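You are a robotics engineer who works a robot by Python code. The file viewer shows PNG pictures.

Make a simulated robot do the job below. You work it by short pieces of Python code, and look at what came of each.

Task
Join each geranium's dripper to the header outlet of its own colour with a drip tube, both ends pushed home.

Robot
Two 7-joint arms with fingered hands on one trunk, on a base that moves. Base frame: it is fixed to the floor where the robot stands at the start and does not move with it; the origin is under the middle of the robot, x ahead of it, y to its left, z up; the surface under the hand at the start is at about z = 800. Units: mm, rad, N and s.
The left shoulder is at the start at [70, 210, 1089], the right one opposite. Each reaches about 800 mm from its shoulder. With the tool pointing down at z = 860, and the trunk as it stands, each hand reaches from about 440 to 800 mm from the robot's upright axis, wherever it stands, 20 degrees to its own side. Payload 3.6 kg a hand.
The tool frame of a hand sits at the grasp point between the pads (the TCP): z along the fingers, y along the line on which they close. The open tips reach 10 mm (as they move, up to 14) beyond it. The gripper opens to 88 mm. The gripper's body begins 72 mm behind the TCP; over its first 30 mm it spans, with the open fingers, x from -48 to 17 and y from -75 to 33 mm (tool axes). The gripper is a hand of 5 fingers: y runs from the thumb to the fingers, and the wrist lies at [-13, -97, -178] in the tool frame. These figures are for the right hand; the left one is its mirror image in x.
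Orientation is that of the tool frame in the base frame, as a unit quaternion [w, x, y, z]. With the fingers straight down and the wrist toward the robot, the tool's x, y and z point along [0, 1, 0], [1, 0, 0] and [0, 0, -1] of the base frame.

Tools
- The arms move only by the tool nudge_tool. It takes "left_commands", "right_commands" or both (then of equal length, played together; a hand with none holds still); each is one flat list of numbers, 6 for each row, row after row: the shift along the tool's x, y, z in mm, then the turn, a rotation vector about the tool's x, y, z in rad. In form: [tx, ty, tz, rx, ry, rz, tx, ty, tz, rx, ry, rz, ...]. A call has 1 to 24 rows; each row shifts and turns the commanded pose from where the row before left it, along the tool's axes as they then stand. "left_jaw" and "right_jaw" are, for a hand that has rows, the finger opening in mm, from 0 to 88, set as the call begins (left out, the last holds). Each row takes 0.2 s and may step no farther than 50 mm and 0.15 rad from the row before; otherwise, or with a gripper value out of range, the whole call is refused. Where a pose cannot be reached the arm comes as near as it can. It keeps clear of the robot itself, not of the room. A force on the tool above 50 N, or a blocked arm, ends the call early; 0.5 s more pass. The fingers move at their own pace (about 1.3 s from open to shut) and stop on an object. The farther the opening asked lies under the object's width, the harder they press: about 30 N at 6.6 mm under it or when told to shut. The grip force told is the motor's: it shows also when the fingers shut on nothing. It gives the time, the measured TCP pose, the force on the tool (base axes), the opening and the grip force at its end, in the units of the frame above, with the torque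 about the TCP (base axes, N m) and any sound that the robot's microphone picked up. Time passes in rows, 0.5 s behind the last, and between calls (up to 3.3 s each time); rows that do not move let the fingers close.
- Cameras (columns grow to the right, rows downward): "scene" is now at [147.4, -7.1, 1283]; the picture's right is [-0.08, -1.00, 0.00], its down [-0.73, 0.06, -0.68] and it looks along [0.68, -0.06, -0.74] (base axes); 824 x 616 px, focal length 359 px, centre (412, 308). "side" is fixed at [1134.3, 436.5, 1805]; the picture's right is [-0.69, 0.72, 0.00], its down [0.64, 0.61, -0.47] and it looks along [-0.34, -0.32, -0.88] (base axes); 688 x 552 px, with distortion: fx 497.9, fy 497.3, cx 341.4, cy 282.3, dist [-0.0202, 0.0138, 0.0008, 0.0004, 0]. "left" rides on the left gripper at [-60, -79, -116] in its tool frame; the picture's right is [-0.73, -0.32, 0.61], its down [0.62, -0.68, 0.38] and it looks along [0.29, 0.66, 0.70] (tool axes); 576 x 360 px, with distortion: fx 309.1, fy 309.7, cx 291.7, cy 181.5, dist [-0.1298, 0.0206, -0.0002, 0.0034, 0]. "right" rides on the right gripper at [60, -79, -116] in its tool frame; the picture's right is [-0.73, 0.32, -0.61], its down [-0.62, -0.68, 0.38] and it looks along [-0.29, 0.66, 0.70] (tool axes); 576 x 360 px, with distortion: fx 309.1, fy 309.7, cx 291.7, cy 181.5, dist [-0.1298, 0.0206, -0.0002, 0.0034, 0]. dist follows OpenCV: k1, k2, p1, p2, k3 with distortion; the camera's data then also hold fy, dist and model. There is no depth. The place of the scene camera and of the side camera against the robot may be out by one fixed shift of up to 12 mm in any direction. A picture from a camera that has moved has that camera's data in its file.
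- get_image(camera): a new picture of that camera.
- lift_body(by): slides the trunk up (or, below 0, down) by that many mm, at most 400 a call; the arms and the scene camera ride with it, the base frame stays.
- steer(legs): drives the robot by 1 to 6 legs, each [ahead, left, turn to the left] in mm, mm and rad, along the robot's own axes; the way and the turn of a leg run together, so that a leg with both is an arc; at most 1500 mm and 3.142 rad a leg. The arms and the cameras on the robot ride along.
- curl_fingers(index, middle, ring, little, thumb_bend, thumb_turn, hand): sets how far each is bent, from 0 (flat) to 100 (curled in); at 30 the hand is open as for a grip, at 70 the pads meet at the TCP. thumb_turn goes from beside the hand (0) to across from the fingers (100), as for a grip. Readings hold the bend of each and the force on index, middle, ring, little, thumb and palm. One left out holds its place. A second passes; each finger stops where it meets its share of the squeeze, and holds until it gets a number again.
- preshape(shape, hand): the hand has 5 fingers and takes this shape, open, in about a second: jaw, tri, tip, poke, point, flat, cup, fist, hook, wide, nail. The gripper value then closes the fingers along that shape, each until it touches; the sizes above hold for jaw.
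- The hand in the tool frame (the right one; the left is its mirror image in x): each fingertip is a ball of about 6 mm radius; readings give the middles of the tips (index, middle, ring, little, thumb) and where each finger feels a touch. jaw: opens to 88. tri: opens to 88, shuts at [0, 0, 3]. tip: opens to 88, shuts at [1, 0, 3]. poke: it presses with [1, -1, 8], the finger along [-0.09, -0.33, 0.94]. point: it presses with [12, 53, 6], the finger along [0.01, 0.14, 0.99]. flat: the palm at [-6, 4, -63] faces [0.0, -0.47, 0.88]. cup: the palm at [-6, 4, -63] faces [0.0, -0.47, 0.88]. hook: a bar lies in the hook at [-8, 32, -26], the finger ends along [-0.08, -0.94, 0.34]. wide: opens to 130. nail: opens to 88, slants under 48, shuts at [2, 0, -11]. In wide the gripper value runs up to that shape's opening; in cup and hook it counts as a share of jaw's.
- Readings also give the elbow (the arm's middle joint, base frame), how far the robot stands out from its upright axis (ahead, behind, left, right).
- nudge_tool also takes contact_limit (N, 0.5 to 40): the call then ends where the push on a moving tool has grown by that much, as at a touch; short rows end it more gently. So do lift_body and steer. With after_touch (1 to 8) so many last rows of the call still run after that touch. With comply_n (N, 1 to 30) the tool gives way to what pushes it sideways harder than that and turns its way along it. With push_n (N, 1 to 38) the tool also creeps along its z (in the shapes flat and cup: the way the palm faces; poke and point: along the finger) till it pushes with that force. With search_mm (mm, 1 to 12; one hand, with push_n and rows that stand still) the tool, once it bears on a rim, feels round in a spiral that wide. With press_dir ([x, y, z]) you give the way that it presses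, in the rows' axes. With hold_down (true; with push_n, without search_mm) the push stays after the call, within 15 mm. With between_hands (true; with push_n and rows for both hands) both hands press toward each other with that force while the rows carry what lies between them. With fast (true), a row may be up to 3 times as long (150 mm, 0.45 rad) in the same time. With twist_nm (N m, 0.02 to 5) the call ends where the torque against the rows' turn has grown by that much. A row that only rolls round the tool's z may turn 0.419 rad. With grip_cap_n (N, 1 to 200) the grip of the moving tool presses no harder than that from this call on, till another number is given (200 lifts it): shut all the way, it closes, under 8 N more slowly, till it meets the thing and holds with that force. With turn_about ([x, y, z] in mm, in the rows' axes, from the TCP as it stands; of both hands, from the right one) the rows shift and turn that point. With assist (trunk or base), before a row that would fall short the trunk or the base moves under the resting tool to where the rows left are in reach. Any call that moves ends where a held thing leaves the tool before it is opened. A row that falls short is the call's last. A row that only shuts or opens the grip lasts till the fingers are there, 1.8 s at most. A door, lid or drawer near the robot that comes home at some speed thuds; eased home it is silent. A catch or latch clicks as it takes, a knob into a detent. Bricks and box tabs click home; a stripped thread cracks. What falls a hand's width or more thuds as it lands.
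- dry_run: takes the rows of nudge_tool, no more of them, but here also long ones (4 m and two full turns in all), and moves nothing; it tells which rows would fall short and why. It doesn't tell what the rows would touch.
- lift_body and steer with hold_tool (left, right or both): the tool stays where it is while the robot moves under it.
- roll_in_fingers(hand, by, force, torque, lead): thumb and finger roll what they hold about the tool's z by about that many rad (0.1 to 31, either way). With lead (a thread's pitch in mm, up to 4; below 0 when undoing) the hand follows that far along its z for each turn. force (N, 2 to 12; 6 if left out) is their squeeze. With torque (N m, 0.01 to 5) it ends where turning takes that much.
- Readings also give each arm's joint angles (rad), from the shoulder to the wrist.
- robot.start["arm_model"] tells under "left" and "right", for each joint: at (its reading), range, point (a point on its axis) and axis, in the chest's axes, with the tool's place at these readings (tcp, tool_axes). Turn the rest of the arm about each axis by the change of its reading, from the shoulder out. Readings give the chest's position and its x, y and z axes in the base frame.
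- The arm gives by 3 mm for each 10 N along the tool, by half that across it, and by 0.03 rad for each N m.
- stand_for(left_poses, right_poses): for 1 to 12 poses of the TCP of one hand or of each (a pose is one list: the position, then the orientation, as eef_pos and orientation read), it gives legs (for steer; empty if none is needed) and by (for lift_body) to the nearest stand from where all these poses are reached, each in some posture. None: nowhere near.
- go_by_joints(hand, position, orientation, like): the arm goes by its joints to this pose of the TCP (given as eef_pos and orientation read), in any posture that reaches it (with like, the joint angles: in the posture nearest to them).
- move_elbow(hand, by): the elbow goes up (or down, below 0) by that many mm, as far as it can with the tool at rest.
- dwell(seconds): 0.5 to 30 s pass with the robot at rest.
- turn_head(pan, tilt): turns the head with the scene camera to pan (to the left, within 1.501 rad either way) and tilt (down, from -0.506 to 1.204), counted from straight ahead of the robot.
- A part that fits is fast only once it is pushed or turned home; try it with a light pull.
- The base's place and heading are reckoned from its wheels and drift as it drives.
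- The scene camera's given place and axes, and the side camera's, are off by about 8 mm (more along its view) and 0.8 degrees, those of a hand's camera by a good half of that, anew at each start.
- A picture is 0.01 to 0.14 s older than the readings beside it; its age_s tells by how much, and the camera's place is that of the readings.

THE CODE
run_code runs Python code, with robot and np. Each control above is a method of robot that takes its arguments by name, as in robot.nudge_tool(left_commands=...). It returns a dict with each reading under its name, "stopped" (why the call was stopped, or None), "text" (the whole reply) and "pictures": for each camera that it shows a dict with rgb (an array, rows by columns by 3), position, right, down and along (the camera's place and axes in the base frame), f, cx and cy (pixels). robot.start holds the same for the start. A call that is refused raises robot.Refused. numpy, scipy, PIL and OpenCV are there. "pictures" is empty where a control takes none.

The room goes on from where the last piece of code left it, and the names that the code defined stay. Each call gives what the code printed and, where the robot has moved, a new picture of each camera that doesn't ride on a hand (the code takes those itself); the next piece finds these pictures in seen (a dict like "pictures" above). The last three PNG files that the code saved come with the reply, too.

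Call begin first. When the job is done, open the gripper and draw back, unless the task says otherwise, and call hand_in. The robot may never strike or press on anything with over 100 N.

Request:
begin()

```text
The code runs in /workdir/runs/start0.
time: 0.0
left_eef_pos: [430.0, 280.9, 1025.6]
left_orientation: [0.0, 0.707, 0.707, -0.001]
left_contact_force: [0.3, 0.0, 0.9]
left_moment: [0.0, 0.01, 0.01]
left_opening: 87.9
left_finger_force: 0.0
left_shape: jaw
left_bend: [30.0, 30.0, 30.0, 30.0, 30.0, 97.0]
left_finger forces: [0.1, 0.0, 0.0, 0.1, 0.1, 0.1]
left_fingertips: [[-5.2, 49.1, 2.2], [8.8, 50.0, 3.1], [22.6, 50.1, 0.2], [35.5, 48.6, -15.7], [-0.2, -49.8, 0.4]]
left_joint angles: [2.103, 1.382, -1.693, 2.304, 1.396, -1.412, 0.937]
left_elbow: [147.5, 508.9, 1126.6]
right_eef_pos: [518.5, -121.9, 1129.6]
right_orientation: [-0.001, 0.708, 0.706, -0.001]
right_contact_force: [-1.2, -0.1, -0.1]
right_moment: [-0.01, -0.01, -0.01]
right_opening: 87.6
right_finger_force: 0.0
right_shape: jaw
right_bend: [30.0, 30.0, 30.0, 30.0, 30.0, 97.0]
right_finger forces: [0.1, 0.0, 0.0, 0.0, 0.0, 0.1]
right_fingertips: [[5.8, 48.9, 2.1], [-9.3, 49.6, 3.4], [-23.8, 49.2, -0.4], [-36.0, 47.8, -15.8], [-0.9, -50.0, 1.7]]
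right_joint angles: [2.279, 0.675, -1.763, 1.791, 1.585, -1.412, 1.11]
right_elbow: [267.6, -379.7, 1253.5]
trunk travel left (down, up): [-625.0, 315.0]
robot x, y, heading: [-2.4, 0.1, -0.001]
stands out: [583.0, 267.0, 573.0, 447.0]
chest position: [1.6, 0.8, 1088.9]
chest axes: [[1.0, 0.0, -0.0023], [0.0, 1.0, -0.0006], [0.0023, 0.0006, 1.0]]
head pan, tilt: [-0.084, 0.824]
at 0 s; pictures: scene, side
```

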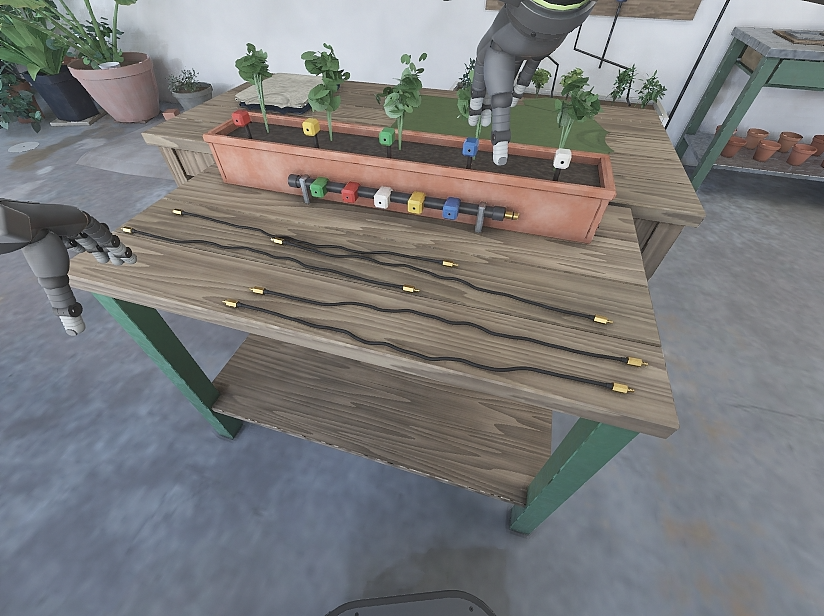

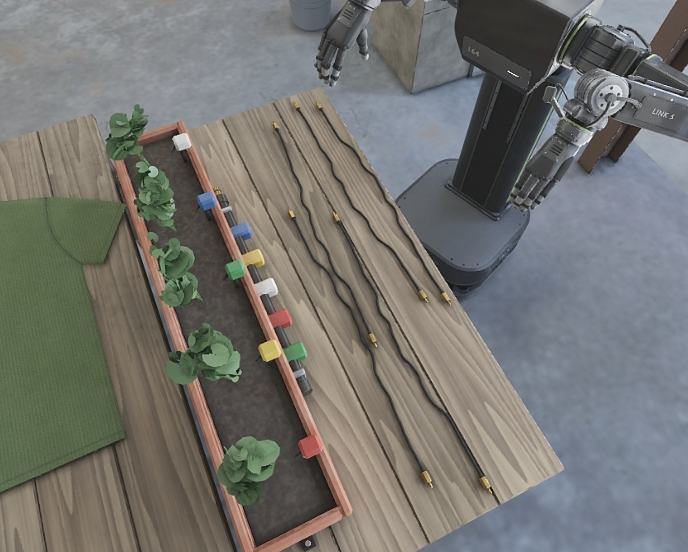

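```python
import numpy as np, cv2, json
from PIL import Image
print(robot.start.keys())
P=robot.start['pictures']
for k,v in P.items():
    print(k,{a:(b if a!='rgb' else b.shape) for a,b in v.items()})
print(robot.start['arm_model'])
def crop(pic,x0,y0,x1,y1,s,name):
    im=pic['rgb'][y0:y1,x0:x1]
    im=cv2.resize(im,None,fx=s,fy=s,interpolation=cv2.INTER_CUBIC)
    Image.fromarray(im).save(name)
crop(P['scene'],190,30,630,260,3,'a.png')
crop(P['scene'],100,180,680,420,2.4,'b.png')
crop(P['side'],130,80,520,520,2.5,'c.png')
```

```text
dict_keys(['stopped', 'text', 'time', 'left_eef_pos', 'left_orientation', 'left_contact_force', 'left_moment', 'left_opening', 'left_finger_force', 'left_shape', 'left_bend', 'left_finger forces', 'left_fingertips', 'left_joint angles', 'left_elbow', 'right_eef_pos', 'right_orientation', 'right_contact_force', 'right_moment', 'right_opening', 'right_finger_force', 'right_shape', 'right_bend', 'right_finger forces', 'right_fingertips', 'right_joint angles', 'right_elbow', 'trunk travel left (down, up)', 'robot x, y, heading', 'stands out', 'chest position', 'chest axes', 'head pan, tilt', 'pictures', 'arm_model'])
scene {'position': array([ 147.4,   -7.1, 1283. ]), 'right': array([-8.370e-02, -9.965e-01,  8.000e-04]), 'down': array([-0.7329,  0.061 , -0.6776]), 'along': array([ 0.6752, -0.0574, -0.7354]), 'f': 358.6, 'cx': 412.0, 'cy': 308.0, 'age_s': 0.049, 'rgb': (616, 824, 3)}
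right {'position': array([ 439.8,  -59.9, 1245.6]), 'right': array([ 0.3221, -0.7259,  0.6078]), 'down': array([-0.6821, -0.6231, -0.3828]), 'along': array([ 0.6565, -0.2913, -0.6958]), 'f': 309.1, 'cx': 291.7, 'cy': 181.5, 'fy': 309.7, 'dist': array([-0.1298,  0.0206, -0.0002,  0.0034,  0.    ]), 'model': 'radial', 'age_s': 0.05, 'rgb': (360, 576, 3)}
left {'position': array([ 351. ,  220.4, 1142.8]), 'right': array([-0.3226, -0.7273, -0.6058]), 'down': array([-0.6833,  0.6218, -0.3826]), 'along': array([ 0.655 ,  0.2904, -0.6976]), 'f': 309.1, 'cx': 291.7, 'cy': 181.5, 'fy': 309.7, 'dist': array([-0.1298,  0.0206, -0.0002,  0.0034,  0.    ]), 'model': 'radial', 'age_s': 0.052, 'rgb': (360, 576, 3)}
side {'position': array([1134.3,  436.5, 1805. ]), 'right': array([-0.6943,  0.7197,  0.    ]), 'down': array([ 0.6362,  0.6137, -0.4675]), 'along': array([-0.3364, -0.3245, -0.884 ]), 'f': 497.9, 'cx': 341.4, 'cy': 282.3, 'fy': 497.3, 'dist': array([-0.0202,  0.0138,  0.0008,  0.0004,  0.    ]), 'model': 'radial', 'age_s': 0.073, 'rgb': (552, 688, 3)}
{'left': {'at': [2.10382, 1.38282, -1.69367, 2.30436, 1.39626, -1.41215, 0.93724], 'range': [[-1.15192, 2.96706], [-0.40143, 2.56563], [-2.56563, 2.56563], [0.03491, 2.51327], [-2.86234, 2.86234], [-1.41372, 1.41372], [-3.00197, 3.00197]], 'point': [[67.5, 141.7, 0.4], [67.5, 209.6, 0.4], [82.3, 300.0, 9.3], [143.0, 505.5, 41.3], [216.4, 449.0, 72.1], [327.7, 291.4, 117.0], [360.9, 291.5, 73.2]], 'axis': [[0.0, -1.0, -0.0006], [-0.5102, -0.0006, 0.8601], [-0.1607, -0.9823, -0.096], [0.4027, 0.0235, -0.915], [-0.5617, 0.7956, -0.2268], [-0.6418, -0.5921, -0.4874], [-0.6042, -0.001, 0.7968]], 'slides': [False, False, False, False, False, False, False], 'tcp': [425.1, 279.0, -60.5], 'tool_axes': [[-0.0007, 1.0, 0.0007], [1.0, 0.0007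, 0.003], [0.003, 0.0007, -1.0]]}, 'right': {'at': [2.2801, 0.67474, -1.76278, 1.79036, 1.58511, -1.41162, 1.11055], 'range': [[-1.15192, 2.96706], [-0.40143, 2.56563], [-2.56563, 2.56563], [0.03491, 2.51327], [-2.86234, 2.86234], [-1.41372, 1.41372], [-3.00197, 3.00197]], 'point': [[67.5, -143.1, 0.2], [67.5, -211.0, 0.2], [121.9, -268.5, 47.1], [266.1, -380.4, 164.0], [328.2, -310.9, 193.0], [416.5, -135.8, 220.6], [449.7, -135.9, 176.8]], 'axis': [[0.0, -1.0, -0.0006], [0.6531, 0.0005, -0.7573], [0.5914, -0.625, 0.5096], [-0.5508, 0.1485, 0.8213], [0.446, 0.8841, 0.1393], [0.7133, -0.4451, 0.5414], [0.6045, -0.0003, -0.7966]], 'slides': [False, False, False, False, False, False, False], 'tcp': [514.0, -123.3, 43.1], 'tool_axes': [[0.0011, 1.0, 0.0004], [1.0, -0.0011, 0.0033], [0.0033, 0.0004, -1.0]]}}
at 0 s; pictures: a.png, b.png, c.png
```

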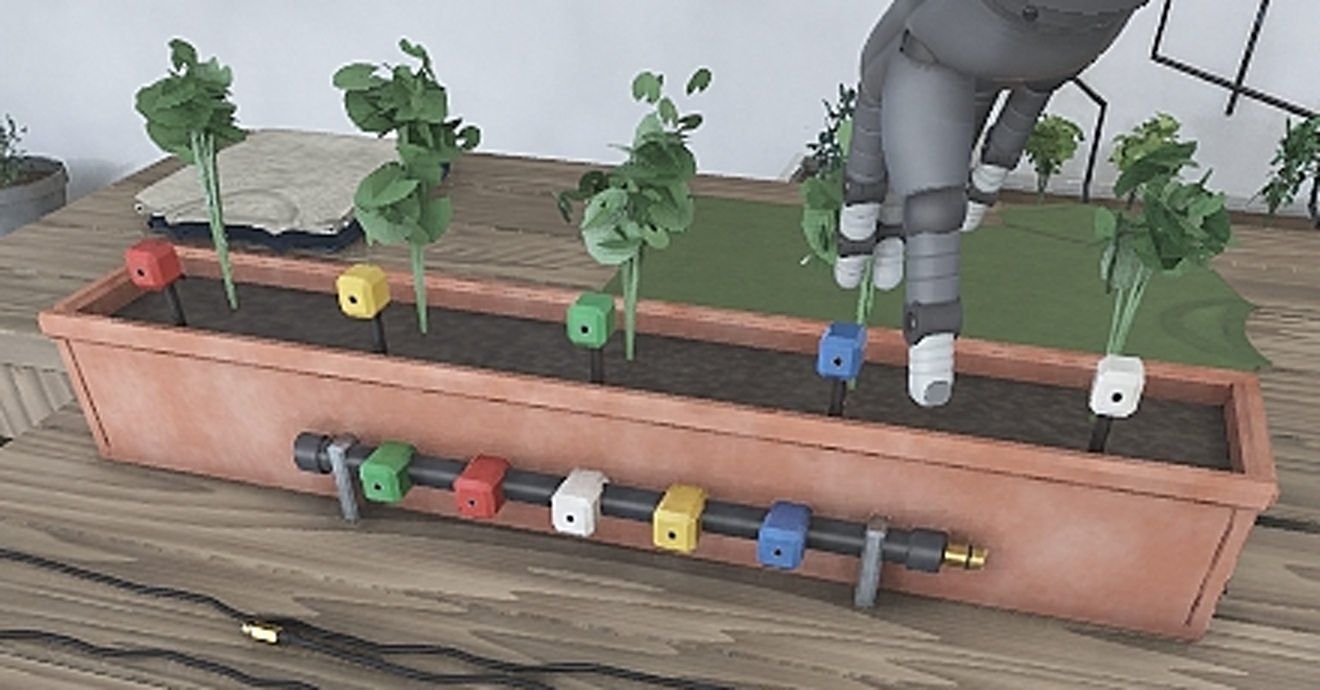

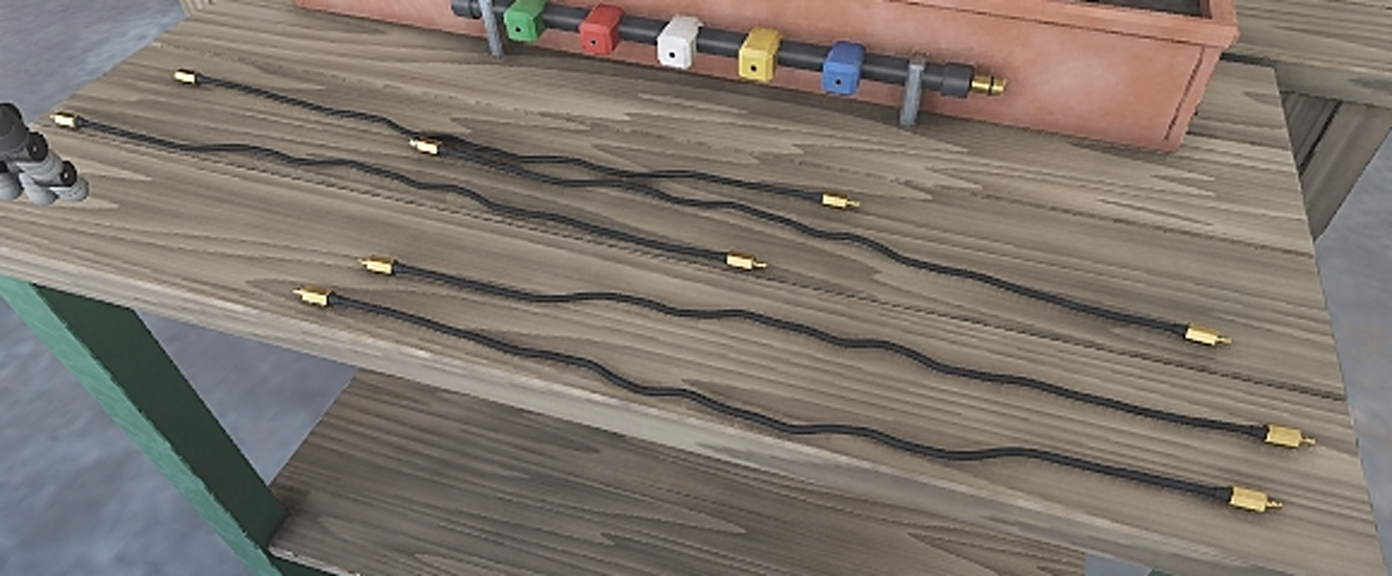

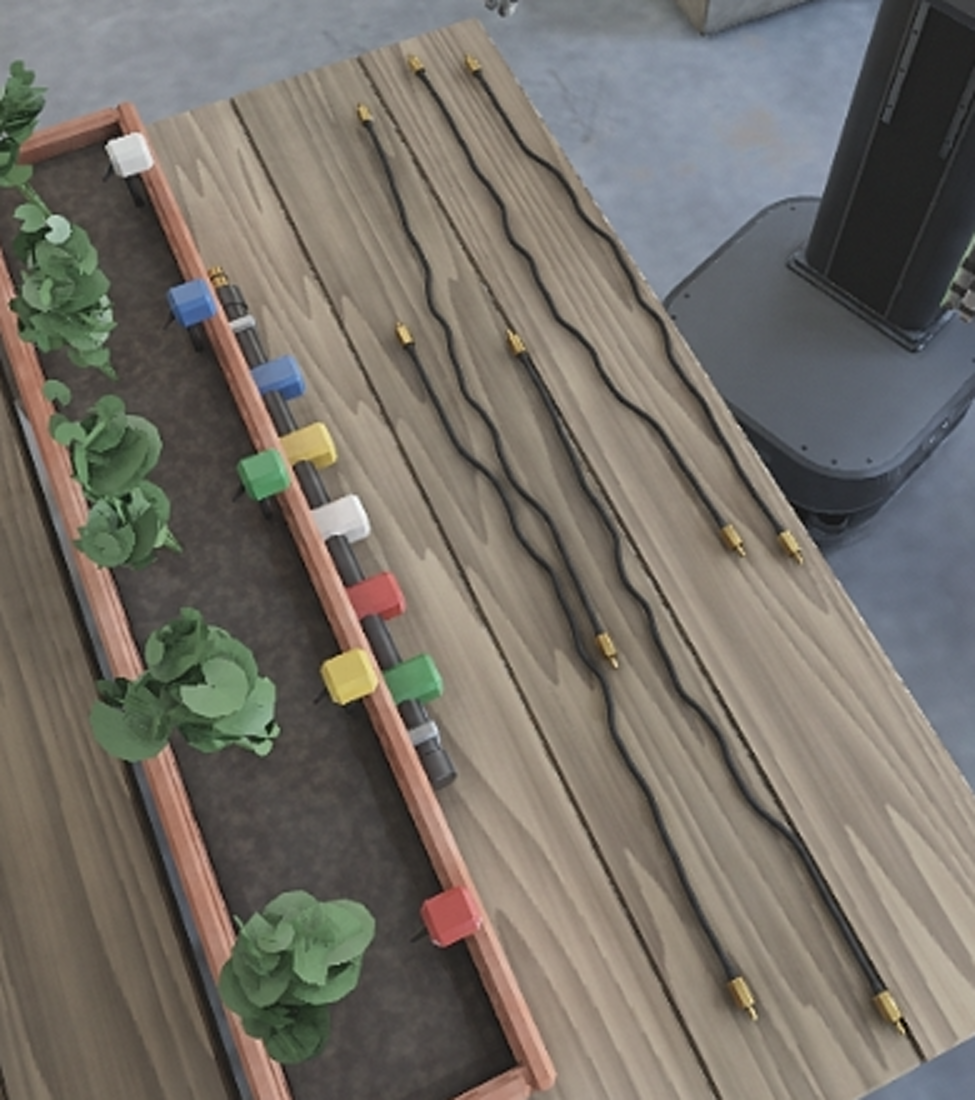

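```python
from scipy.spatial.transform import Rotation as Rot
np.set_printoptions(precision=2,suppress=True,linewidth=160)
def K_of(p):
    return np.array([[p['f'],0,p['cx']],[0,p.get('fy',p['f']),p['cy']],[0,0,1.]])
def D_of(p):
    return np.array(p.get('dist',np.zeros(5)),float)
def Rc(p):
    M=np.array([p['right'],p['down'],p['along']],float).T
    U,_,Vt=np.linalg.svd(M); return U@Vt
def ray(p,u,v):
    x=cv2.undistortPointsIter(np.array([[[u,v]]],float),K_of(p),D_of(p),None,None,(3,100,1e-9))[0,0]
    d=Rc(p)@np.array([x[0],x[1],1.]); return np.array(p['position'],float),d/np.linalg.norm(d)
def onz(p,u,v,z):
    o,d=ray(p,u,v); return o+d*(z-o[2])/d[2]
def proj(p,X):
    X=np.atleast_2d(np.array(X,float)); c=(X-p['position'])@Rc(p)
    uv,_=cv2.projectPoints(c,np.zeros(3),np.zeros(3),K_of(p),D_of(p)); return uv[:,0,:].squeeze()
def tri(obs):
    A=np.zeros((3,3));b=np.zeros(3);rs=[]
    for p,u,v in obs:
        o,d=ray(p,u,v);M=np.eye(3)-np.outer(d,d);A+=M;b+=M@o;rs.append((o,M))
    X=np.linalg.solve(A,b);return X,np.array([np.linalg.norm(M@(X-o)) for o,M in rs])
S,D=P['scene'],P['side']
def a_(x,y):return 190+(x+.5)/3-.5,30+(y+.5)/3-.5
def b_(x,y):return 100+(x+.5)/2.4-.5,180+(y+.5)/2.4-.5
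def c_(x,y):return 130+(x+.5)/2.5-.5,80+(y+.5)/2.5-.5
for n,s,d in [('dr red',a_(152,262),c_(451,915)),('dr yel',a_(364,290),c_(349,677)),('dr grn',a_(591,320),c_(264,475)),('dr blu',a_(842,350),c_(192,303)),('dr wh',a_(1117,386),c_(130,155)),
  ('h grn',a_(385,475),c_(420,678)),('h red',a_(480,490),c_(383,595)),('h wh',a_(577,506),c_(347,517)),('h yel',a_(678,522),c_(314,444)),('h blu',a_(783,538),c_(282,376)),
  ('A L',b_(185,77),c_(740,995)),('A R',b_(835,201),c_(404,334)),('B L',b_(426,146),c_(607,646)),('B R',b_(1202,335),c_(364,113)),
  ('C L',b_(65,120),c_(887,1007)),('C R',b_(741,261),c_(515,343)),('D L',b_(379,265),c_(733,538)),('D R',b_(1284,436),c_(416,65)),('E L',b_(315,297),c_(790,545)),('E R',b_(1249,499),c_(473,65))]:
    X,e=tri([(S,*s),(D,*d)]);print(n,X,e)
Image.fromarray(np.vstack([cv2.resize(P[k]['rgb'],None,fx=1.6,fy=1.6,interpolation=cv2.INTER_CUBIC) for k in('left','right')])).save('a.png')
```

```text
dr red [1065.28  307.78  973.28] [6.25 6.25]
dr yel [1002.35  140.36  972.04] [6.49 6.49]
dr grn [938.5  -26.27 971.92] [7.79 7.79]
dr blu [ 875.06 -194.2   972.44] [7.57 7.57]
dr wh [ 811.03 -363.38  971.21] [7.95 7.95]
h grn [944.48 140.66 855.59] [7.53 7.53]
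h red [915.98  65.95 855.63] [7.41 7.41]
h wh [887.98  -8.67 855.57] [8.4 8.4]
h yel [859.9  -83.16 855.73] [8.8 8.8]
h blu [ 832.89 -158.01  855.64] [9.14 9.14]
A L [940.59 479.98 809.96] [7.92 7.92]
A R [ 703.82 -136.43  811.33] [10.7 10.7]
B L [804.39 221.46 812.95] [8.77 8.77]
B R [ 534.02 -383.08  809.1 ] [10.3 10.3]
C L [871.22 563.57 811.62] [7.08 7.08]
C R [635.92 -51.2  812.5 ] [10.57 10.57]
D L [650.58 232.09 813.69] [7.93 7.93]
D R [ 443.48 -397.97  807.89] [9.08 9.08]
E L [619.94 272.78 813.17] [8.1 8.1]
E R [ 399.41 -351.64  808.53] [9.14 9.14]
at 0 s; pictures: a.png
```

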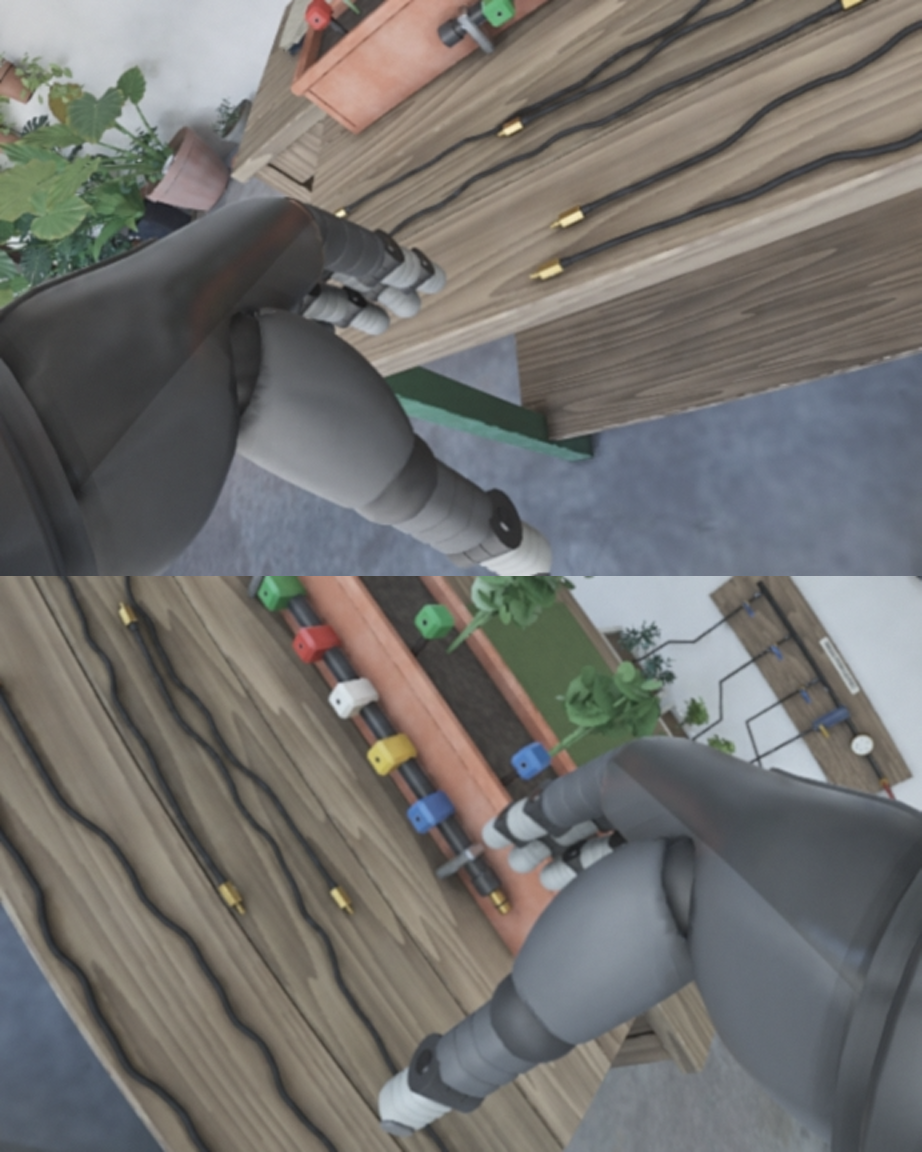

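```python
for sh in ['tri','nail','tip']:
    r=robot.preshape(shape=sh,hand='right')
    print(sh,r['right_bend'],r['right_fingertips'],r['right_opening'])
    r=robot.nudge_tool(right_commands=[0]*6,right_jaw=14)
    print(sh,r['right_bend'],r['right_fingertips'],r['right_opening'],r['pictures'].keys())
    g=robot.get_image(camera='right')
    Image.fromarray(cv2.resize(g['pictures']['right']['rgb'],None,fx=1.6,fy=1.6,interpolation=cv2.INTER_CUBIC)).save(sh+'.png')
print(r['text']); print(g.keys())
```

```text
tri [31.0, 30.0, 92.0, 92.0, 30.0, 97.0] [[7.2, 49.8, 2.2], [-6.7, 49.2, 3.0], [-21.1, -6.1, -41.4], [-30.9, -6.5, -47.2], [-0.9, -50.0, 1.7]] 86.1
tri [63.0, 63.0, 95.0, 96.0, 65.0, 100.0] [[7.0, 13.6, 4.1], [-6.8, 12.4, 3.5], [-21.1, -5.9, -47.2], [-30.4, -6.8, -52.5], [0.3, -13.5, 3.3]] 11.7 dict_keys([])
nail [31.0, 91.0, 95.0, 96.0, 33.0, 100.0] [[0.7, 48.0, 2.2], [-6.4, -4.5, -36.2], [-21.1, -5.9, -47.2], [-30.4, -6.8, -52.5], [0.7, -49.6, 1.7]] 81.7
nail [72.0, 93.0, 95.0, 96.0, 50.0, 100.0] [[2.2, 12.9, -9.4], [-7.1, -2.7, -38.7], [-21.0, -6.6, -46.7], [-30.4, -6.8, -52.5], [2.3, -13.3, -12.4]] 13.5 dict_keys([])
tip [31.0, 93.0, 95.0, 96.0, 36.0, 98.0] [[0.7, 49.6, 1.5], [-7.1, -2.7, -38.7], [-21.0, -6.6, -46.7], [-30.4, -6.8, -52.5], [1.1, -47.9, 2.2]] 76.8
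tip [63.0, 93.0, 95.0, 96.0, 64.0, 100.0] [[-0.2, 12.6, 3.8], [-7.1, -2.7, -38.7], [-20.1, -5.8, -46.5], [-30.4, -6.8, -52.5], [0.6, -13.5, 2.5]] 12.4 dict_keys([])
time: 9.9
left_eef_pos: [430.0, 280.6, 1025.9]
left_orientation: [0.0, 0.707, 0.707, -0.002]
left_contact_force: [0.2, -0.2, 0.5]
left_mean force: [-0.06, 0.12, -0.11]
left_moment: [0.0, -0.02, 0.01]
left_opening: 87.9
left_finger_force: 0.0
left_shape: jaw
left_bend: [30.0, 30.0, 30.0, 30.0, 30.0, 97.0]
left_finger forces: [0.0, 0.0, 0.0, 0.1, 0.1, 0.1]
left_fingertips: [[-5.2, 49.1, 2.2], [8.8, 50.0, 3.1], [22.6, 50.1, 0.2], [35.5, 48.6, -15.7], [-0.2, -49.8, 0.4]]
left_joint angles: [2.105, 1.382, -1.693, 2.304, 1.398, -1.412, 0.937]
left_elbow: [147.5, 508.9, 1126.6]
right_eef_pos: [517.6, -123.0, 1130.0]
right_orientation: [0.0, 0.708, 0.706, -0.001]
right_contact_force: [1.1, -0.1, -0.5]
right_mean force: [0.15, 0.0, -0.22]
right_moment: [-0.02, 0.03, 0.03]
right_opening: 12.4
right_finger_force: 0.1
right_shape: tip
right_bend: [63.0, 93.0, 95.0, 96.0, 64.0, 100.0]
right_finger forces: [0.1, 0.0, 0.0, 0.0, 0.0, 0.0]
right_fingertips: [[-0.2, 12.6, 3.8], [-7.1, -2.7, -38.7], [-20.1, -5.8, -46.5], [-30.4, -6.8, -52.5], [0.6, -13.5, 2.5]]
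right_joint angles: [2.281, 0.679, -1.761, 1.792, 1.587, -1.415, 1.108]
right_elbow: [268.6, -383.2, 1250.4]
right joints allow a turn about the tool's z of: [1.047, -1.571]
trunk travel left (down, up): [-625.0, 315.0]
robot x, y, heading: [-2.4, 0.1, -0.001]
stands out: [554.0, 267.0, 573.0, 448.0]
chest position: [1.6, 0.8, 1088.9]
chest axes: [[1.0, 0.0, -0.0023], [0.0, 1.0, -0.0006], [0.0023, 0.0006, 1.0]]
head pan, tilt: [-0.084, 0.824]
dict_keys(['stopped', 'text', 'taken', 'pictures'])
at 10 s; pictures: scene, side, tri.png, nail.png, tip.png
```

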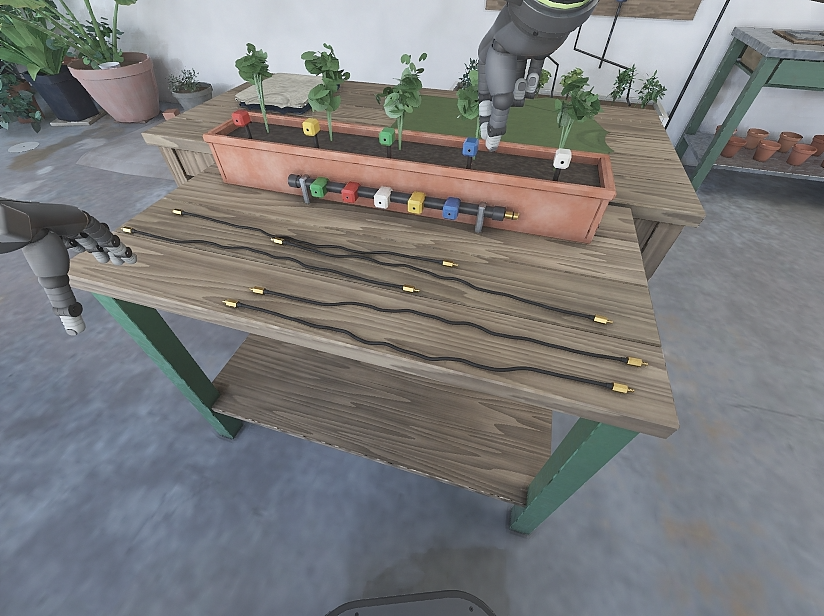

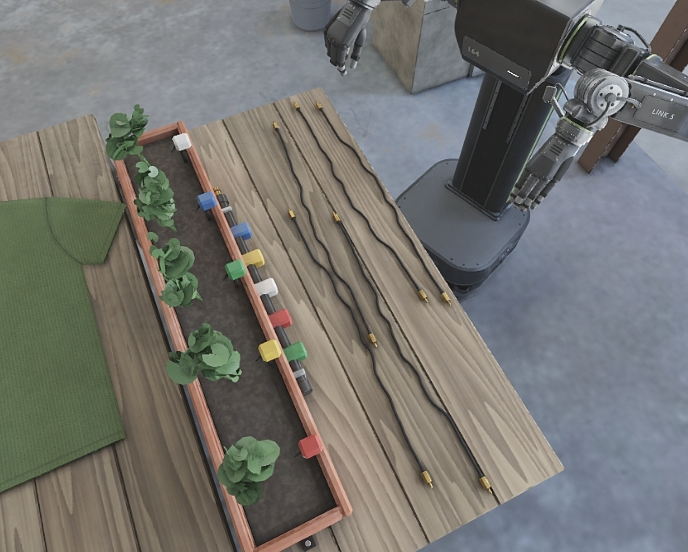

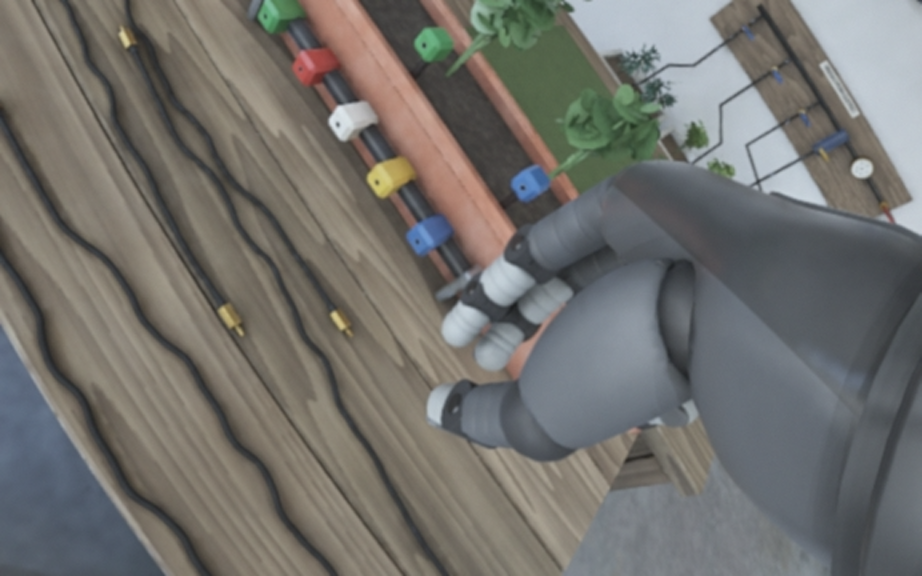

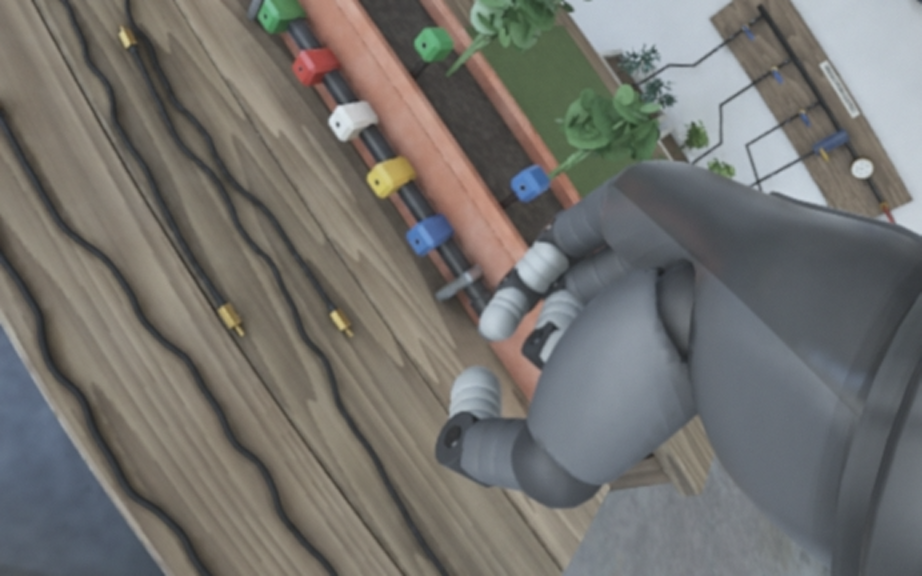

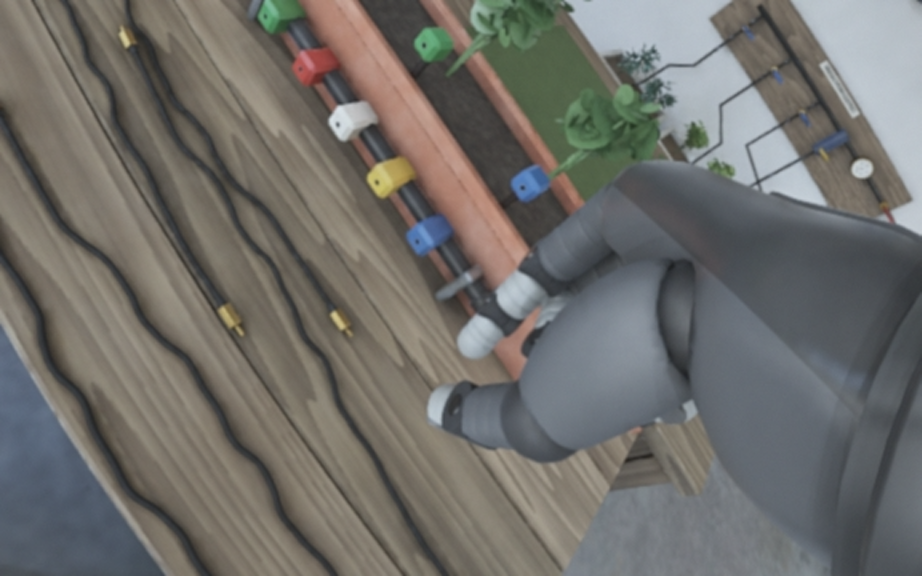

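```python
from scipy.optimize import least_squares
AM=robot.start['arm_model']
def rv(v): return Rot.from_rotvec(v).as_matrix()
def q2R(q): return Rot.from_quat([q[1],q[2],q[3],q[0]]).as_matrix()
def R2q(R):
    q=Rot.from_matrix(R).as_quat(); return [float(q[3]),float(q[0]),float(q[1]),float(q[2])]
def Rz(a): return rv([0,0,a])
def Ry(a): return rv([0,a,0])
def Rx(a): return rv([a,0,0])
def rod(ax,a):
    Kx=np.array([[0,-ax[2],ax[1]],[ax[2],0,-ax[0]],[-ax[1],ax[0],0]]);return np.eye(3)+np.sin(a)*Kx+(1-np.cos(a))*Kx@Kx
MOD={}
for h in AM:
    m=AM[h]; ax=np.array(m['axis']);ax/=np.linalg.norm(ax,axis=1)[:,None]
    U,_,Vt=np.linalg.svd(np.array(m['tool_axes']).T)
    MOD[h]=dict(at=np.array(m['at']),ax=ax,pt=np.array(m['point']),tcp=np.array(m['tcp']),R=U@Vt,rng=np.array(m['range']))
def fk(h,q,full=False):
    m=MOD[h];R=np.eye(3);t=np.zeros(3);pts=[];axs=[]
    for i in range(7):
        pts.append(R@m['pt'][i]+t);axs.append(R@m['ax'][i])
        Ri=rod(m['ax'][i],q[i]-m['at'][i]); t=R@(m['pt'][i]-Ri@m['pt'][i])+t; R=R@Ri
    if full: return R@m['tcp']+t,R@m['R'],np.array(pts),np.array(axs)
    return R@m['tcp']+t,R@m['R']
def ik(h,p,R,q0,it=80,center=0.05):
    m=MOD[h];lo,hi=m['rng'].T;q=np.array(q0,float)
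    for k in range(it):
        pp,RR,pts,axs=fk(h,q,True)
        e=np.r_[(p-pp)/300,Rot.from_matrix(R@RR.T).as_rotvec()]
        J=np.vstack([np.cross(axs,pp-pts).T/300,axs.T])
        Jp=J.T@np.linalg.inv(J@J.T+1e-3*np.eye(6))
        g=np.exp(-(q-lo)/0.15)-np.exp(-(hi-q)/0.15)
        dq=Jp@e+(np.eye(7)-Jp@J)@g*(0.3 if k<it-10 else 0)
        dq*=min(1,0.3/(np.abs(dq).max()+1e-9));q=np.clip(q+dq,lo,hi)
    pp,RR,pts,axs=fk(h,q,True)
    err=np.linalg.norm(p-pp)+300*np.linalg.norm(Rot.from_matrix(R@RR.T).as_rotvec())
    return q,err,np.minimum(q-lo,hi-q).min(),pts
R0=np.array([[0,1,0],[1,0,0],[0,0,-1.]])
def barb_t(h,a):
    return np.array([np.cos(a)*(1 if h=='right' else -1),0,np.sin(a)])
def gripR(h,yaw,a,roll=0,pitch=0):
    # barb points along heading yaw; tool leans by a; roll>0 stands the hand's axis up
    s=1 if h=='right' else -1
    Rb=Rz(-s*np.pi/2)@R0     # index side to +x
    Rb=Ry(-a)@Rb
    return Rz(yaw)@Ry(-pitch)@Rx(s*roll)@Rb
R=gripR('right',0,0.5,0.3);print(R@barb_t('right',0.5),R@np.array([0,.6,.8]))
R=gripR('left',0,0.5,0.3);print(R@barb_t('left',0.5),R@np.array([0,.6,.8]))
h='right'
for a in [0,20,35]:
  for roll in [0,20,37]:
    for (x,y,z) in [(550,-200,-230),(550,0,-230),(550,-200,-400),(550,0,-400),(600,-100,-120),(600,-100,-280)]:
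        q,e,mg,pts=ik(h,np.array([x,y,z]),gripR(h,0,np.radians(a),np.radians(roll)),MOD[h]['at'])
        print(a,roll,(x,y,z),'err %.1f mg %.2f'%(e,mg),q,pts[3].round())
```

```text
[1. 0. 0.] [ 0.38 -0.37 -0.85]
[ 1. -0.  0.] [ 0.38  0.37 -0.85]
0 0 (550, -200, -230) err 0.0 mg 0.01 [ 2.03  0.2  -2.52  1.46  1.83 -1.4   2.54] [ 350. -255.  114.]
0 0 (550, 0, -230) err 87.8 mg 0.00 [ 1.92 -0.4  -2.57  0.9   2.27 -1.41  2.47] [336. -77.  71.]
0 0 (550, -200, -400) err 0.0 mg 0.08 [ 1.55  0.18 -2.41  1.17  1.54 -1.34  2.62] [ 372. -247.  -28.]
0 0 (550, 0, -400) err 80.4 mg 0.00 [ 1.21 -0.4  -2.33  0.21  1.6  -1.41  2.36] [ 317.  -72. -115.]
0 0 (600, -100, -120) err 133.4 mg 0.00 [ 2.11 -0.19 -2.57  0.91  2.25 -1.41  2.2 ] [ 336. -137.  133.]
0 0 (600, -100, -280) err 30.6 mg 0.00 [ 1.75 -0.17 -2.57  0.85  2.01 -1.41  2.38] [ 367. -143.   30.]
0 20 (550, -200, -230) err 0.0 mg 0.14 [ 2.01  0.47 -2.37  1.53  1.83 -1.27  2.43] [ 332. -331.  102.]
0 20 (550, 0, -230) err 0.0 mg 0.11 [ 1.95 -0.09 -2.35  1.18  2.14 -1.3   2.55] [ 357. -164.   94.]
0 20 (550, -200, -400) err 0.0 mg 0.26 [ 1.53  0.44 -2.22  1.29  1.52 -1.15  2.49] [ 354. -320.  -28.]
0 20 (550, 0, -400) err 0.0 mg 0.17 [ 1.46 -0.11 -2.25  0.89  1.75 -1.24  2.58] [ 366. -154.  -50.]
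0 20 (600, -100, -120) err 6.5 mg 0.00 [ 2.14  0.05 -2.48  1.07  2.29 -1.41  2.2 ] [ 339. -209.  147.]
0 20 (600, -100, -280) err 0.0 mg 0.13 [ 1.78  0.11 -2.33  1.07  1.94 -1.28  2.37] [ 372. -225.   44.]
0 37 (550, -200, -230) err 0.0 mg 0.24 [ 1.94  0.67 -2.24  1.53  1.9  -1.17  2.27] [ 312. -383.   75.]
0 37 (550, 0, -230) err 0.0 mg 0.29 [ 1.9   0.15 -2.21  1.34  2.07 -1.12  2.53] [ 363. -235.   84.]
0 37 (550, -200, -400) err 0.0 mg 0.41 [ 1.45  0.61 -2.06  1.3   1.63 -1.01  2.27] [ 330. -366.  -45.]
0 37 (550, 0, -400) err 0.0 mg 0.38 [ 1.43  0.12 -2.09  1.09  1.71 -1.04  2.54] [ 370. -222.  -55.]
0 37 (600, -100, -120) err 0.0 mg 0.10 [ 2.1   0.27 -2.32  1.16  2.3  -1.31  2.16] [ 338. -272.  136.]
0 37 (600, -100, -280) err 0.0 mg 0.28 [ 1.73  0.32 -2.19  1.16  1.97 -1.14  2.28] [ 365. -284.   33.]
20 0 (550, -200, -230) err 5.4 mg 0.00 [ 2.05  0.31 -2.46  1.75  1.45 -1.36  3.  ] [ 343. -286.  117.]
20 0 (550, 0, -230) err 0.0 mg 0.03 [ 2.   -0.32 -2.47  1.26  1.91 -1.38  2.97] [337. -98.  99.]
20 0 (550, -200, -400) err 24.6 mg 0.00 [ 1.44  0.36 -2.2   1.45  0.99 -1.41  3.  ] [ 358. -298.  -54.]
20 0 (550, 0, -400) err 8.3 mg 0.00 [ 1.42 -0.31 -2.39  0.89  1.45 -1.41  3.  ] [ 348. -100.  -64.]
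20 0 (600, -100, -120) err 0.0 mg 0.03 [ 2.21 -0.06 -2.49  1.33  1.9  -1.39  2.7 ] [ 325. -175.  165.]
20 0 (600, -100, -280) err 0.0 mg 0.07 [ 1.82 -0.04 -2.44  1.26  1.58 -1.35  2.92] [ 369. -180.   54.]
20 20 (550, -200, -230) err 0.0 mg 0.07 [ 1.98  0.62 -2.27  1.81  1.39 -1.24  2.93] [ 316. -370.   88.]
20 20 (550, 0, -230) err 12.0 mg 0.00 [ 2.11 -0.15 -2.48  1.48  1.97 -1.01  3.  ] [ 337. -148.  136.]
20 20 (550, -200, -400) err 0.0 mg 0.10 [ 1.26  0.64 -1.82  1.57  0.88 -1.3   2.9 ] [ 316. -372.  -86.]
20 20 (550, 0, -400) err 20.0 mg 0.00 [ 1.25  0.08 -1.83  1.22  0.98 -1.41  3.  ] [ 358. -208. -104.]
20 20 (600, -100, -120) err 0.0 mg 0.19 [ 2.21  0.19 -2.35  1.45  1.9  -1.23  2.73] [ 324. -250.  166.]
20 20 (600, -100, -280) err 0.0 mg 0.06 [ 1.79  0.25 -2.23  1.42  1.48 -1.19  2.94] [ 367. -264.   48.]
20 37 (550, -200, -230) err 0.0 mg 0.20 [ 1.87  0.83 -2.1   1.82  1.43 -1.1   2.8 ] [ 287. -421.   52.]
20 37 (550, 0, -230) err 42.1 mg 0.00 [ 2.03  0.13 -2.32  1.62  1.76 -0.88  3.  ] [ 351. -231.  119.]
20 37 (550, -200, -400) err 0.0 mg 0.26 [ 1.1   0.79 -1.58  1.58  0.96 -1.09  2.74] [ 278. -408. -108.]
20 37 (550, 0, -400) err 0.0 mg 0.06 [ 1.    0.27 -1.43  1.38  0.77 -1.35  2.93] [ 325. -265. -160.]
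20 37 (600, -100, -120) err 0.0 mg 0.29 [ 2.15  0.41 -2.24  1.52  1.9  -1.09  2.71] [ 320. -312.  146.]
20 37 (600, -100, -280) err 0.0 mg 0.13 [ 1.64  0.49 -1.97  1.5   1.39 -1.09  2.88] [ 351. -331.    9.]
35 0 (550, -200, -230) err 143.8 mg 0.00 [ 1.88  0.47 -2.26  1.92  1.01 -1.41  3.  ] [ 343. -331.   69.]
35 0 (550, 0, -230) err 100.5 mg 0.00 [ 2.09 -0.4  -2.57  1.44  1.81 -1.24  3.  ] [319. -77. 117.]
35 0 (550, -200, -400) err 179.7 mg 0.00 [ 0.85  0.53 -1.43  1.62  0.17 -1.41  2.88] [ 281. -341. -180.]
35 0 (550, 0, -400) err 223.9 mg 0.00 [ 1.02 -0.07 -1.66  1.14  0.38 -1.41  3.  ] [ 326. -161. -161.]
35 0 (600, -100, -120) err 23.6 mg 0.00 [ 2.26 -0.05 -2.49  1.54  1.68 -1.3   3.  ] [ 317. -180.  178.]
35 0 (600, -100, -280) err 103.8 mg 0.00 [ 1.7   0.1  -2.24  1.44  1.12 -1.41  3.  ] [ 375. -219.   23.]
35 20 (550, -200, -230) err 79.0 mg 0.00 [ 1.62  0.78 -1.85  1.97  0.91 -1.41  3.  ] [ 305. -408.    4.]
35 20 (550, 0, -230) err 169.2 mg 0.00 [ 1.72  0.14 -1.97  1.65  1.17 -1.41  3.  ] [ 373. -226.   37.]
35 20 (550, -200, -400) err 34.4 mg 0.00 [ 0.75  0.66 -1.22  1.68  0.31 -1.41  2.89] [ 252. -376. -183.]
35 20 (550, 0, -400) err 7.8 mg 0.00 [ 0.29 -0.4  -0.34  1.32 -0.8  -1.41  2.28] [ 174.  -82. -259.]
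35 20 (600, -100, -120) err 46.0 mg 0.00 [ 2.24  0.22 -2.36  1.64  1.62 -1.16  3.  ] [ 318. -257.  173.]
35 20 (600, -100, -280) err 85.5 mg 0.00 [ 1.41  0.42 -1.73  1.59  0.83 -1.41  3.  ] [ 355. -309.  -49.]
35 37 (550, -200, -230) err 6.7 mg 0.00 [ 1.28  0.94 -1.42  1.99  0.92 -1.4   3.  ] [ 265. -442.  -53.]
35 37 (550, 0, -230) err 189.6 mg 0.00 [ 1.23  0.34 -1.37  1.81  0.74 -1.41  3.  ] [ 351. -288.  -94.]
35 37 (550, -200, -400) err 0.0 mg 0.13 [ 0.51  0.68 -0.87  1.71  0.42 -1.28  2.75] [ 209. -387. -210.]
35 37 (550, 0, -400) err 0.0 mg 0.01 [ 0.26 -0.27 -0.36  1.47 -0.41 -1.41  2.32] [ 171. -118. -275.]
35 37 (600, -100, -120) err 48.4 mg 0.00 [ 1.96  0.54 -1.94  1.71  1.4  -1.26  3.  ] [ 327. -346.   96.]
35 37 (600, -100, -280) err 20.3 mg 0.00 [ 1.14  0.55 -1.34  1.66  0.75 -1.41  3.  ] [ 322. -347. -109.]
at 10 s; pictures: none, as the robot has not moved
```

```python
th0=np.radians(-20.7);O0=np.array([888,-8.7,0])
def T0(X): return Rz(-th0)@(np.array(X)-O0)
for n,uv,z in [('edge R',(679,426),800),('edge L',(70,275),800),('edge mid',(400,345),800),('leg R foot',(512,530),0),('leg R foot2',(528,534),0),('leg L foot',(232,439),0),('leg L foot2',(220,434),0),('base front',(412,591),250),('base front',(412,591),150)]:
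    print(n,T0(onz(S,*uv,z)),onz(S,*uv,z))
for z in (150,200,250,300): print('shelf',z,T0(onz(S,525,503,z)),T0(onz(S,213,413,z)))
print('side edge',T0(onz(D,563,467,800)),T0(onz(D,318,88,800)))
print('robot',T0([0,0,0]))
def flip(q):
    q=np.array(q,float);q[4]-=np.pi*np.sign(q[4]);q[5]*=-1;q[6]-=np.pi*np.sign(q[6]);return q
h='right';qf=flip(MOD[h]['at']);print(fk(h,qf),fk(h,MOD[h]['at']))
for a in [0,20,35,50]:
  for roll in [0,20,37]:
    out=[]
    for (x,y,z) in [(620,-200,-230),(620,0,-230),(620,-200,-330),(675,-200,-120),(675,-50,-120),(675,-200,-220)]:
        q,e,mg,pts=ik(h,np.array([x,y,z]),gripR(h,0,np.radians(a),np.radians(roll)),qf)
        out.append('%.0f/%.2f'%(e,mg))
    print('ins',a,roll,out,q)
for a in [0,20,35,50]:
    out=[]
    for (x,y,z) in [(320,-200,-280),(400,-200,-280),(520,-200,-280),(400,0,-280),(520,0,-280),(520,150,-280),(400,0,-380),(520,0,-380)]:
        q,e,mg,pts=ik(h,np.array([x,y,z]),gripR(h,np.pi/2,np.radians(a),0),qf)
        out.append('%.0f/%.2f'%(e,mg))
    print('pick',a,out,q)
```

```text
edge R [-379.11 -561.63  800.  ] [ 334.84 -400.06  800.  ]
edge L [-366.72  543.09  800.  ] [736.93 628.96 800.  ]
edge mid [-351.66 -142.53  800.  ] [508.66 -17.72 800.  ]
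leg R foot [-370.59 -491.66    0.  ] [ 367.55 -337.62    0.  ]
leg R foot2 [-367.89 -540.02    0.  ] [ 352.98 -383.82    0.  ]
leg L foot [-359.28  514.67    0.  ] [733.84 599.74   0.  ]
leg L foot2 [-355.14  568.27    0.  ] [756.66 648.42   0.  ]
base front [-617.06 -239.46  250.  ] [226.13 -14.59 250.  ]
base front [-609.67 -237.44  150.  ] [233.75 -15.31 150.  ]
shelf 150 [-330.28 -494.24  150.  ] [-338.26  539.58  150.  ]
shelf 200 [-346.31 -483.91  200.  ] [-353.94  504.28  200.  ]
shelf 250 [-362.33 -473.59  250.  ] [-369.61  468.98  250.  ]
shelf 300 [-378.35 -463.27  300.  ] [-385.28  433.68  300.  ]
side edge [-366.59  566.66  800.  ] [-365.37 -580.99  800.  ]
robot [-833.75 -305.75    0.  ]
(array([ 514.11, -123.1 ,   43.12]), array([[ 0.,  1.,  0.],
       [ 1., -0.,  0.],
       [ 0.,  0., -1.]])) (array([ 514. , -123.3,   43.1]), array([[ 0.,  1.,  0.],
       [ 1., -0.,  0.],
       [ 0.,  0., -1.]]))
ins 0 0 ['9/0.00', '165/0.00', '0/0.01', '163/0.00', '172/0.00', '97/0.00'] [ 1.54 -0.15 -2.42  0.11 -1.34  1.41 -1.33]
ins 0 20 ['0/0.10', '31/0.00', '0/0.18', '114/0.00', '122/0.00', '19/0.00'] [ 1.69  0.08 -2.38  0.44 -1.07  1.41 -1.3 ]
ins 0 37 ['0/0.19', '0/0.16', '0/0.29', '88/0.00', '105/0.00', '0/0.03'] [ 1.68  0.2  -2.28  0.46 -0.9   1.39 -1.42]
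ins 20 0 ['0/0.09', '18/0.00', '0/0.12', '0/0.02', '69/0.00', '0/0.08'] [ 1.83  0.15 -2.39  1.04 -1.62  1.33 -0.58]
ins 20 20 ['0/0.24', '0/0.18', '0/0.30', '0/0.15', '0/0.07', '0/0.24'] [ 1.83  0.35 -2.23  1.12 -1.53  1.18 -0.64]
ins 20 37 ['0/0.37', '0/0.36', '0/0.46', '0/0.25', '0/0.23', '0/0.36'] [ 1.78  0.51 -2.1   1.13 -1.4   1.06 -0.76]
ins 35 0 ['0/0.09', '0/0.01', '0/0.11', '0/0.10', '0/0.01', '0/0.12'] [ 1.85  0.23 -2.37  1.29 -1.92  1.29 -0.19]
ins 35 20 ['0/0.25', '0/0.21', '0/0.30', '0/0.24', '0/0.19', '0/0.29'] [ 1.83  0.45 -2.2   1.36 -1.88  1.12 -0.21]
ins 35 37 ['0/0.40', '0/0.37', '0/0.49', '0/0.35', '0/0.34', '0/0.43'] [ 1.75  0.61 -2.03  1.38 -1.8   0.98 -0.29]
ins 50 0 ['0/0.04', '1/0.00', '0/0.04', '0/0.10', '0/0.05', '0/0.09'] [ 1.83  0.26 -2.4   1.43 -2.2   1.32  0.17]
ins 50 20 ['0/0.19', '0/0.17', '0/0.23', '0/0.24', '0/0.20', '0/0.26'] [ 1.8   0.47 -2.22  1.51 -2.2   1.15  0.2 ]
ins 50 37 ['0/0.35', '0/0.30', '0/0.36', '0/0.37', '0/0.34', '0/0.42'] [ 1.72  0.63 -2.05  1.54 -2.18  1.    0.19]
pick 0 ['154/0.00', '0/0.06', '0/0.42', '0/0.26', '0/0.36', '0/0.19', '0/0.17', '0/0.36'] [ 1.5   0.2  -2.16  1.62 -2.44  1.05 -1.25]
pick 20 ['106/0.00', '0/0.11', '0/0.54', '0/0.21', '0/0.41', '0/0.41', '30/0.00', '0/0.16'] [ 1.3   0.46 -1.93  1.7  -2.7   0.84 -1.2 ]
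pick 35 ['20/0.00', '0/0.20', '0/0.62', '0/0.02', '0/0.28', '0/0.27', '35/0.00', '0/0.15'] [ 0.65  0.53 -1.13  1.69 -2.71  0.75 -1.78]
pick 50 ['0/0.04', '0/0.31', '0/0.27', '0/0.17', '0/0.33', '0/0.07', '0/0.25', '0/0.38'] [ 0.46  0.51 -0.92  1.62 -2.49  0.5  -2.02]
at 10 s; pictures: none, as the robot has not moved
```

```python
class St: pass
st=St(); st.r=dict(r)
def upd(r):
    st.r=r
    if r.get('stopped'): print('STOPPED:',r['stopped'])
    for l in r['text'].split('\n'):
        if 'sound' in l.lower() or 'heard' in l.lower() or 'short' in l.lower(): print('  >',l)
    return r
def pose(h): return np.array(st.r[h+'_eef_pos'],float),q2R(st.r[h+'_orientation'])
def chest():
    return np.array(st.r['chest position'],float),np.array(st.r['chest axes'],float).T
def ikw(h,p,R,q0=None):
    c,C=chest()
    if q0 is None:q0=st.r[h+'_joint angles']
    return ik(h,C.T@(np.array(p)-c),C.T@R,q0)
def show(h):
    r=st.r
    print(h,'pos',r[h+'_eef_pos'],'F',r[h+'_contact_force'],'open',r[h+'_opening'],'grip',r[h+'_finger_force'],'q',r[h+'_joint angles'])
for h,s in (('right',-1),('left',1)):
    robot.preshape(shape='tip',hand=h)
    p=np.array([450,s*220,1080.]);R=gripR(h,-s*np.pi/2,np.radians(35))
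    q,e,mg,pts=ikw(h,p,R,flip(st.r[h+'_joint angles']));print(q,e,mg,pts[3])
    try:
        upd(robot.go_by_joints(hand=h,position=p.tolist(),orientation=R2q(R),like=q.tolist()));show(h)
    except robot.Refused as ex: print('refused',ex)
print(st.r['text'])
```

```text
[ 2.18  1.41 -1.77  2.15 -1.38  1.   -2.13] 1.0310101496603492e-13 0.3595729136931216 [ 134.95 -508.99   40.45]
right pos [449.6, -220.7, 1078.8] F [-0.1, 0.6, 0.0] open 77.7 grip 0.1 q [2.075, 1.415, -1.649, 2.164, -1.391, 1.023, -2.119]
[ 2.13  1.41 -1.71  2.16 -1.38  1.01 -2.13] 2.045385426493669e-13 0.3568547318398245 [134.66 507.97  37.72]
left pos [450.3, 220.4, 1079.7] F [0.5, -0.2, -0.7] open 86.1 grip 0.0 q [2.075, 1.414, -1.642, 2.162, -1.389, 1.026, -2.117]
time: 21.3
left_eef_pos: [450.3, 220.4, 1079.7]
left_orientation: [0.213, 0.674, 0.675, -0.211]
left_contact_force: [0.5, -0.2, -0.7]
left_moment: [0.02, 0.0, -0.01]
left_opening: 86.1
left_finger_force: 0.0
left_shape: tip
left_bend: [31.0, 93.0, 95.0, 96.0, 30.0, 97.0]
left_finger forces: [0.0, 0.0, 0.0, 0.0, 0.1, 0.0]
left_fingertips: [[-0.2, 48.2, 2.0], [8.5, -2.5, -39.3], [20.8, -5.8, -46.9], [30.6, -6.7, -51.9], [-0.2, -49.8, 0.4]]
left_joint angles: [2.075, 1.414, -1.642, 2.162, -1.389, 1.026, -2.117]
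left_elbow: [137.7, 510.9, 1124.1]
right_eef_pos: [449.6, -220.7, 1079.1]
right_orientation: [-0.212, 0.675, 0.674, 0.212]
right_contact_force: [0.5, -0.7, 0.0]
right_moment: [-0.01, -0.03, 0.01]
right_opening: 77.7
right_finger_force: 0.0
right_shape: tip
right_bend: [30.0, 93.0, 95.0, 96.0, 35.0, 97.0]
right_finger forces: [0.1, 0.0, 0.0, 0.0, 0.1, 0.0]
right_fingertips: [[-0.1, 50.3, 1.8], [-7.3, -3.0, -40.4], [-20.1, -5.8, -46.5], [-30.4, -6.8, -52.5], [0.2, -50.4, 1.2]]
right_joint angles: [2.152, 1.41, -1.726, 2.161, -1.379, 1.016, -2.122]
right_elbow: [137.7, -510.2, 1125.0]
trunk travel left (down, up): [-625.0, 315.0]
robot x, y, heading: [-2.4, 0.1, -0.001]
stands out: [507.0, 267.0, 575.0, 575.0]
chest position: [2.1, 0.0, 1087.8]
chest axes: [[1.0, 0.0, -0.0018], [0.0, 1.0, 0.0], [0.0018, 0.0, 1.0]]
head pan, tilt: [-0.084, 0.824]
at 21 s; pictures: scene, side
```

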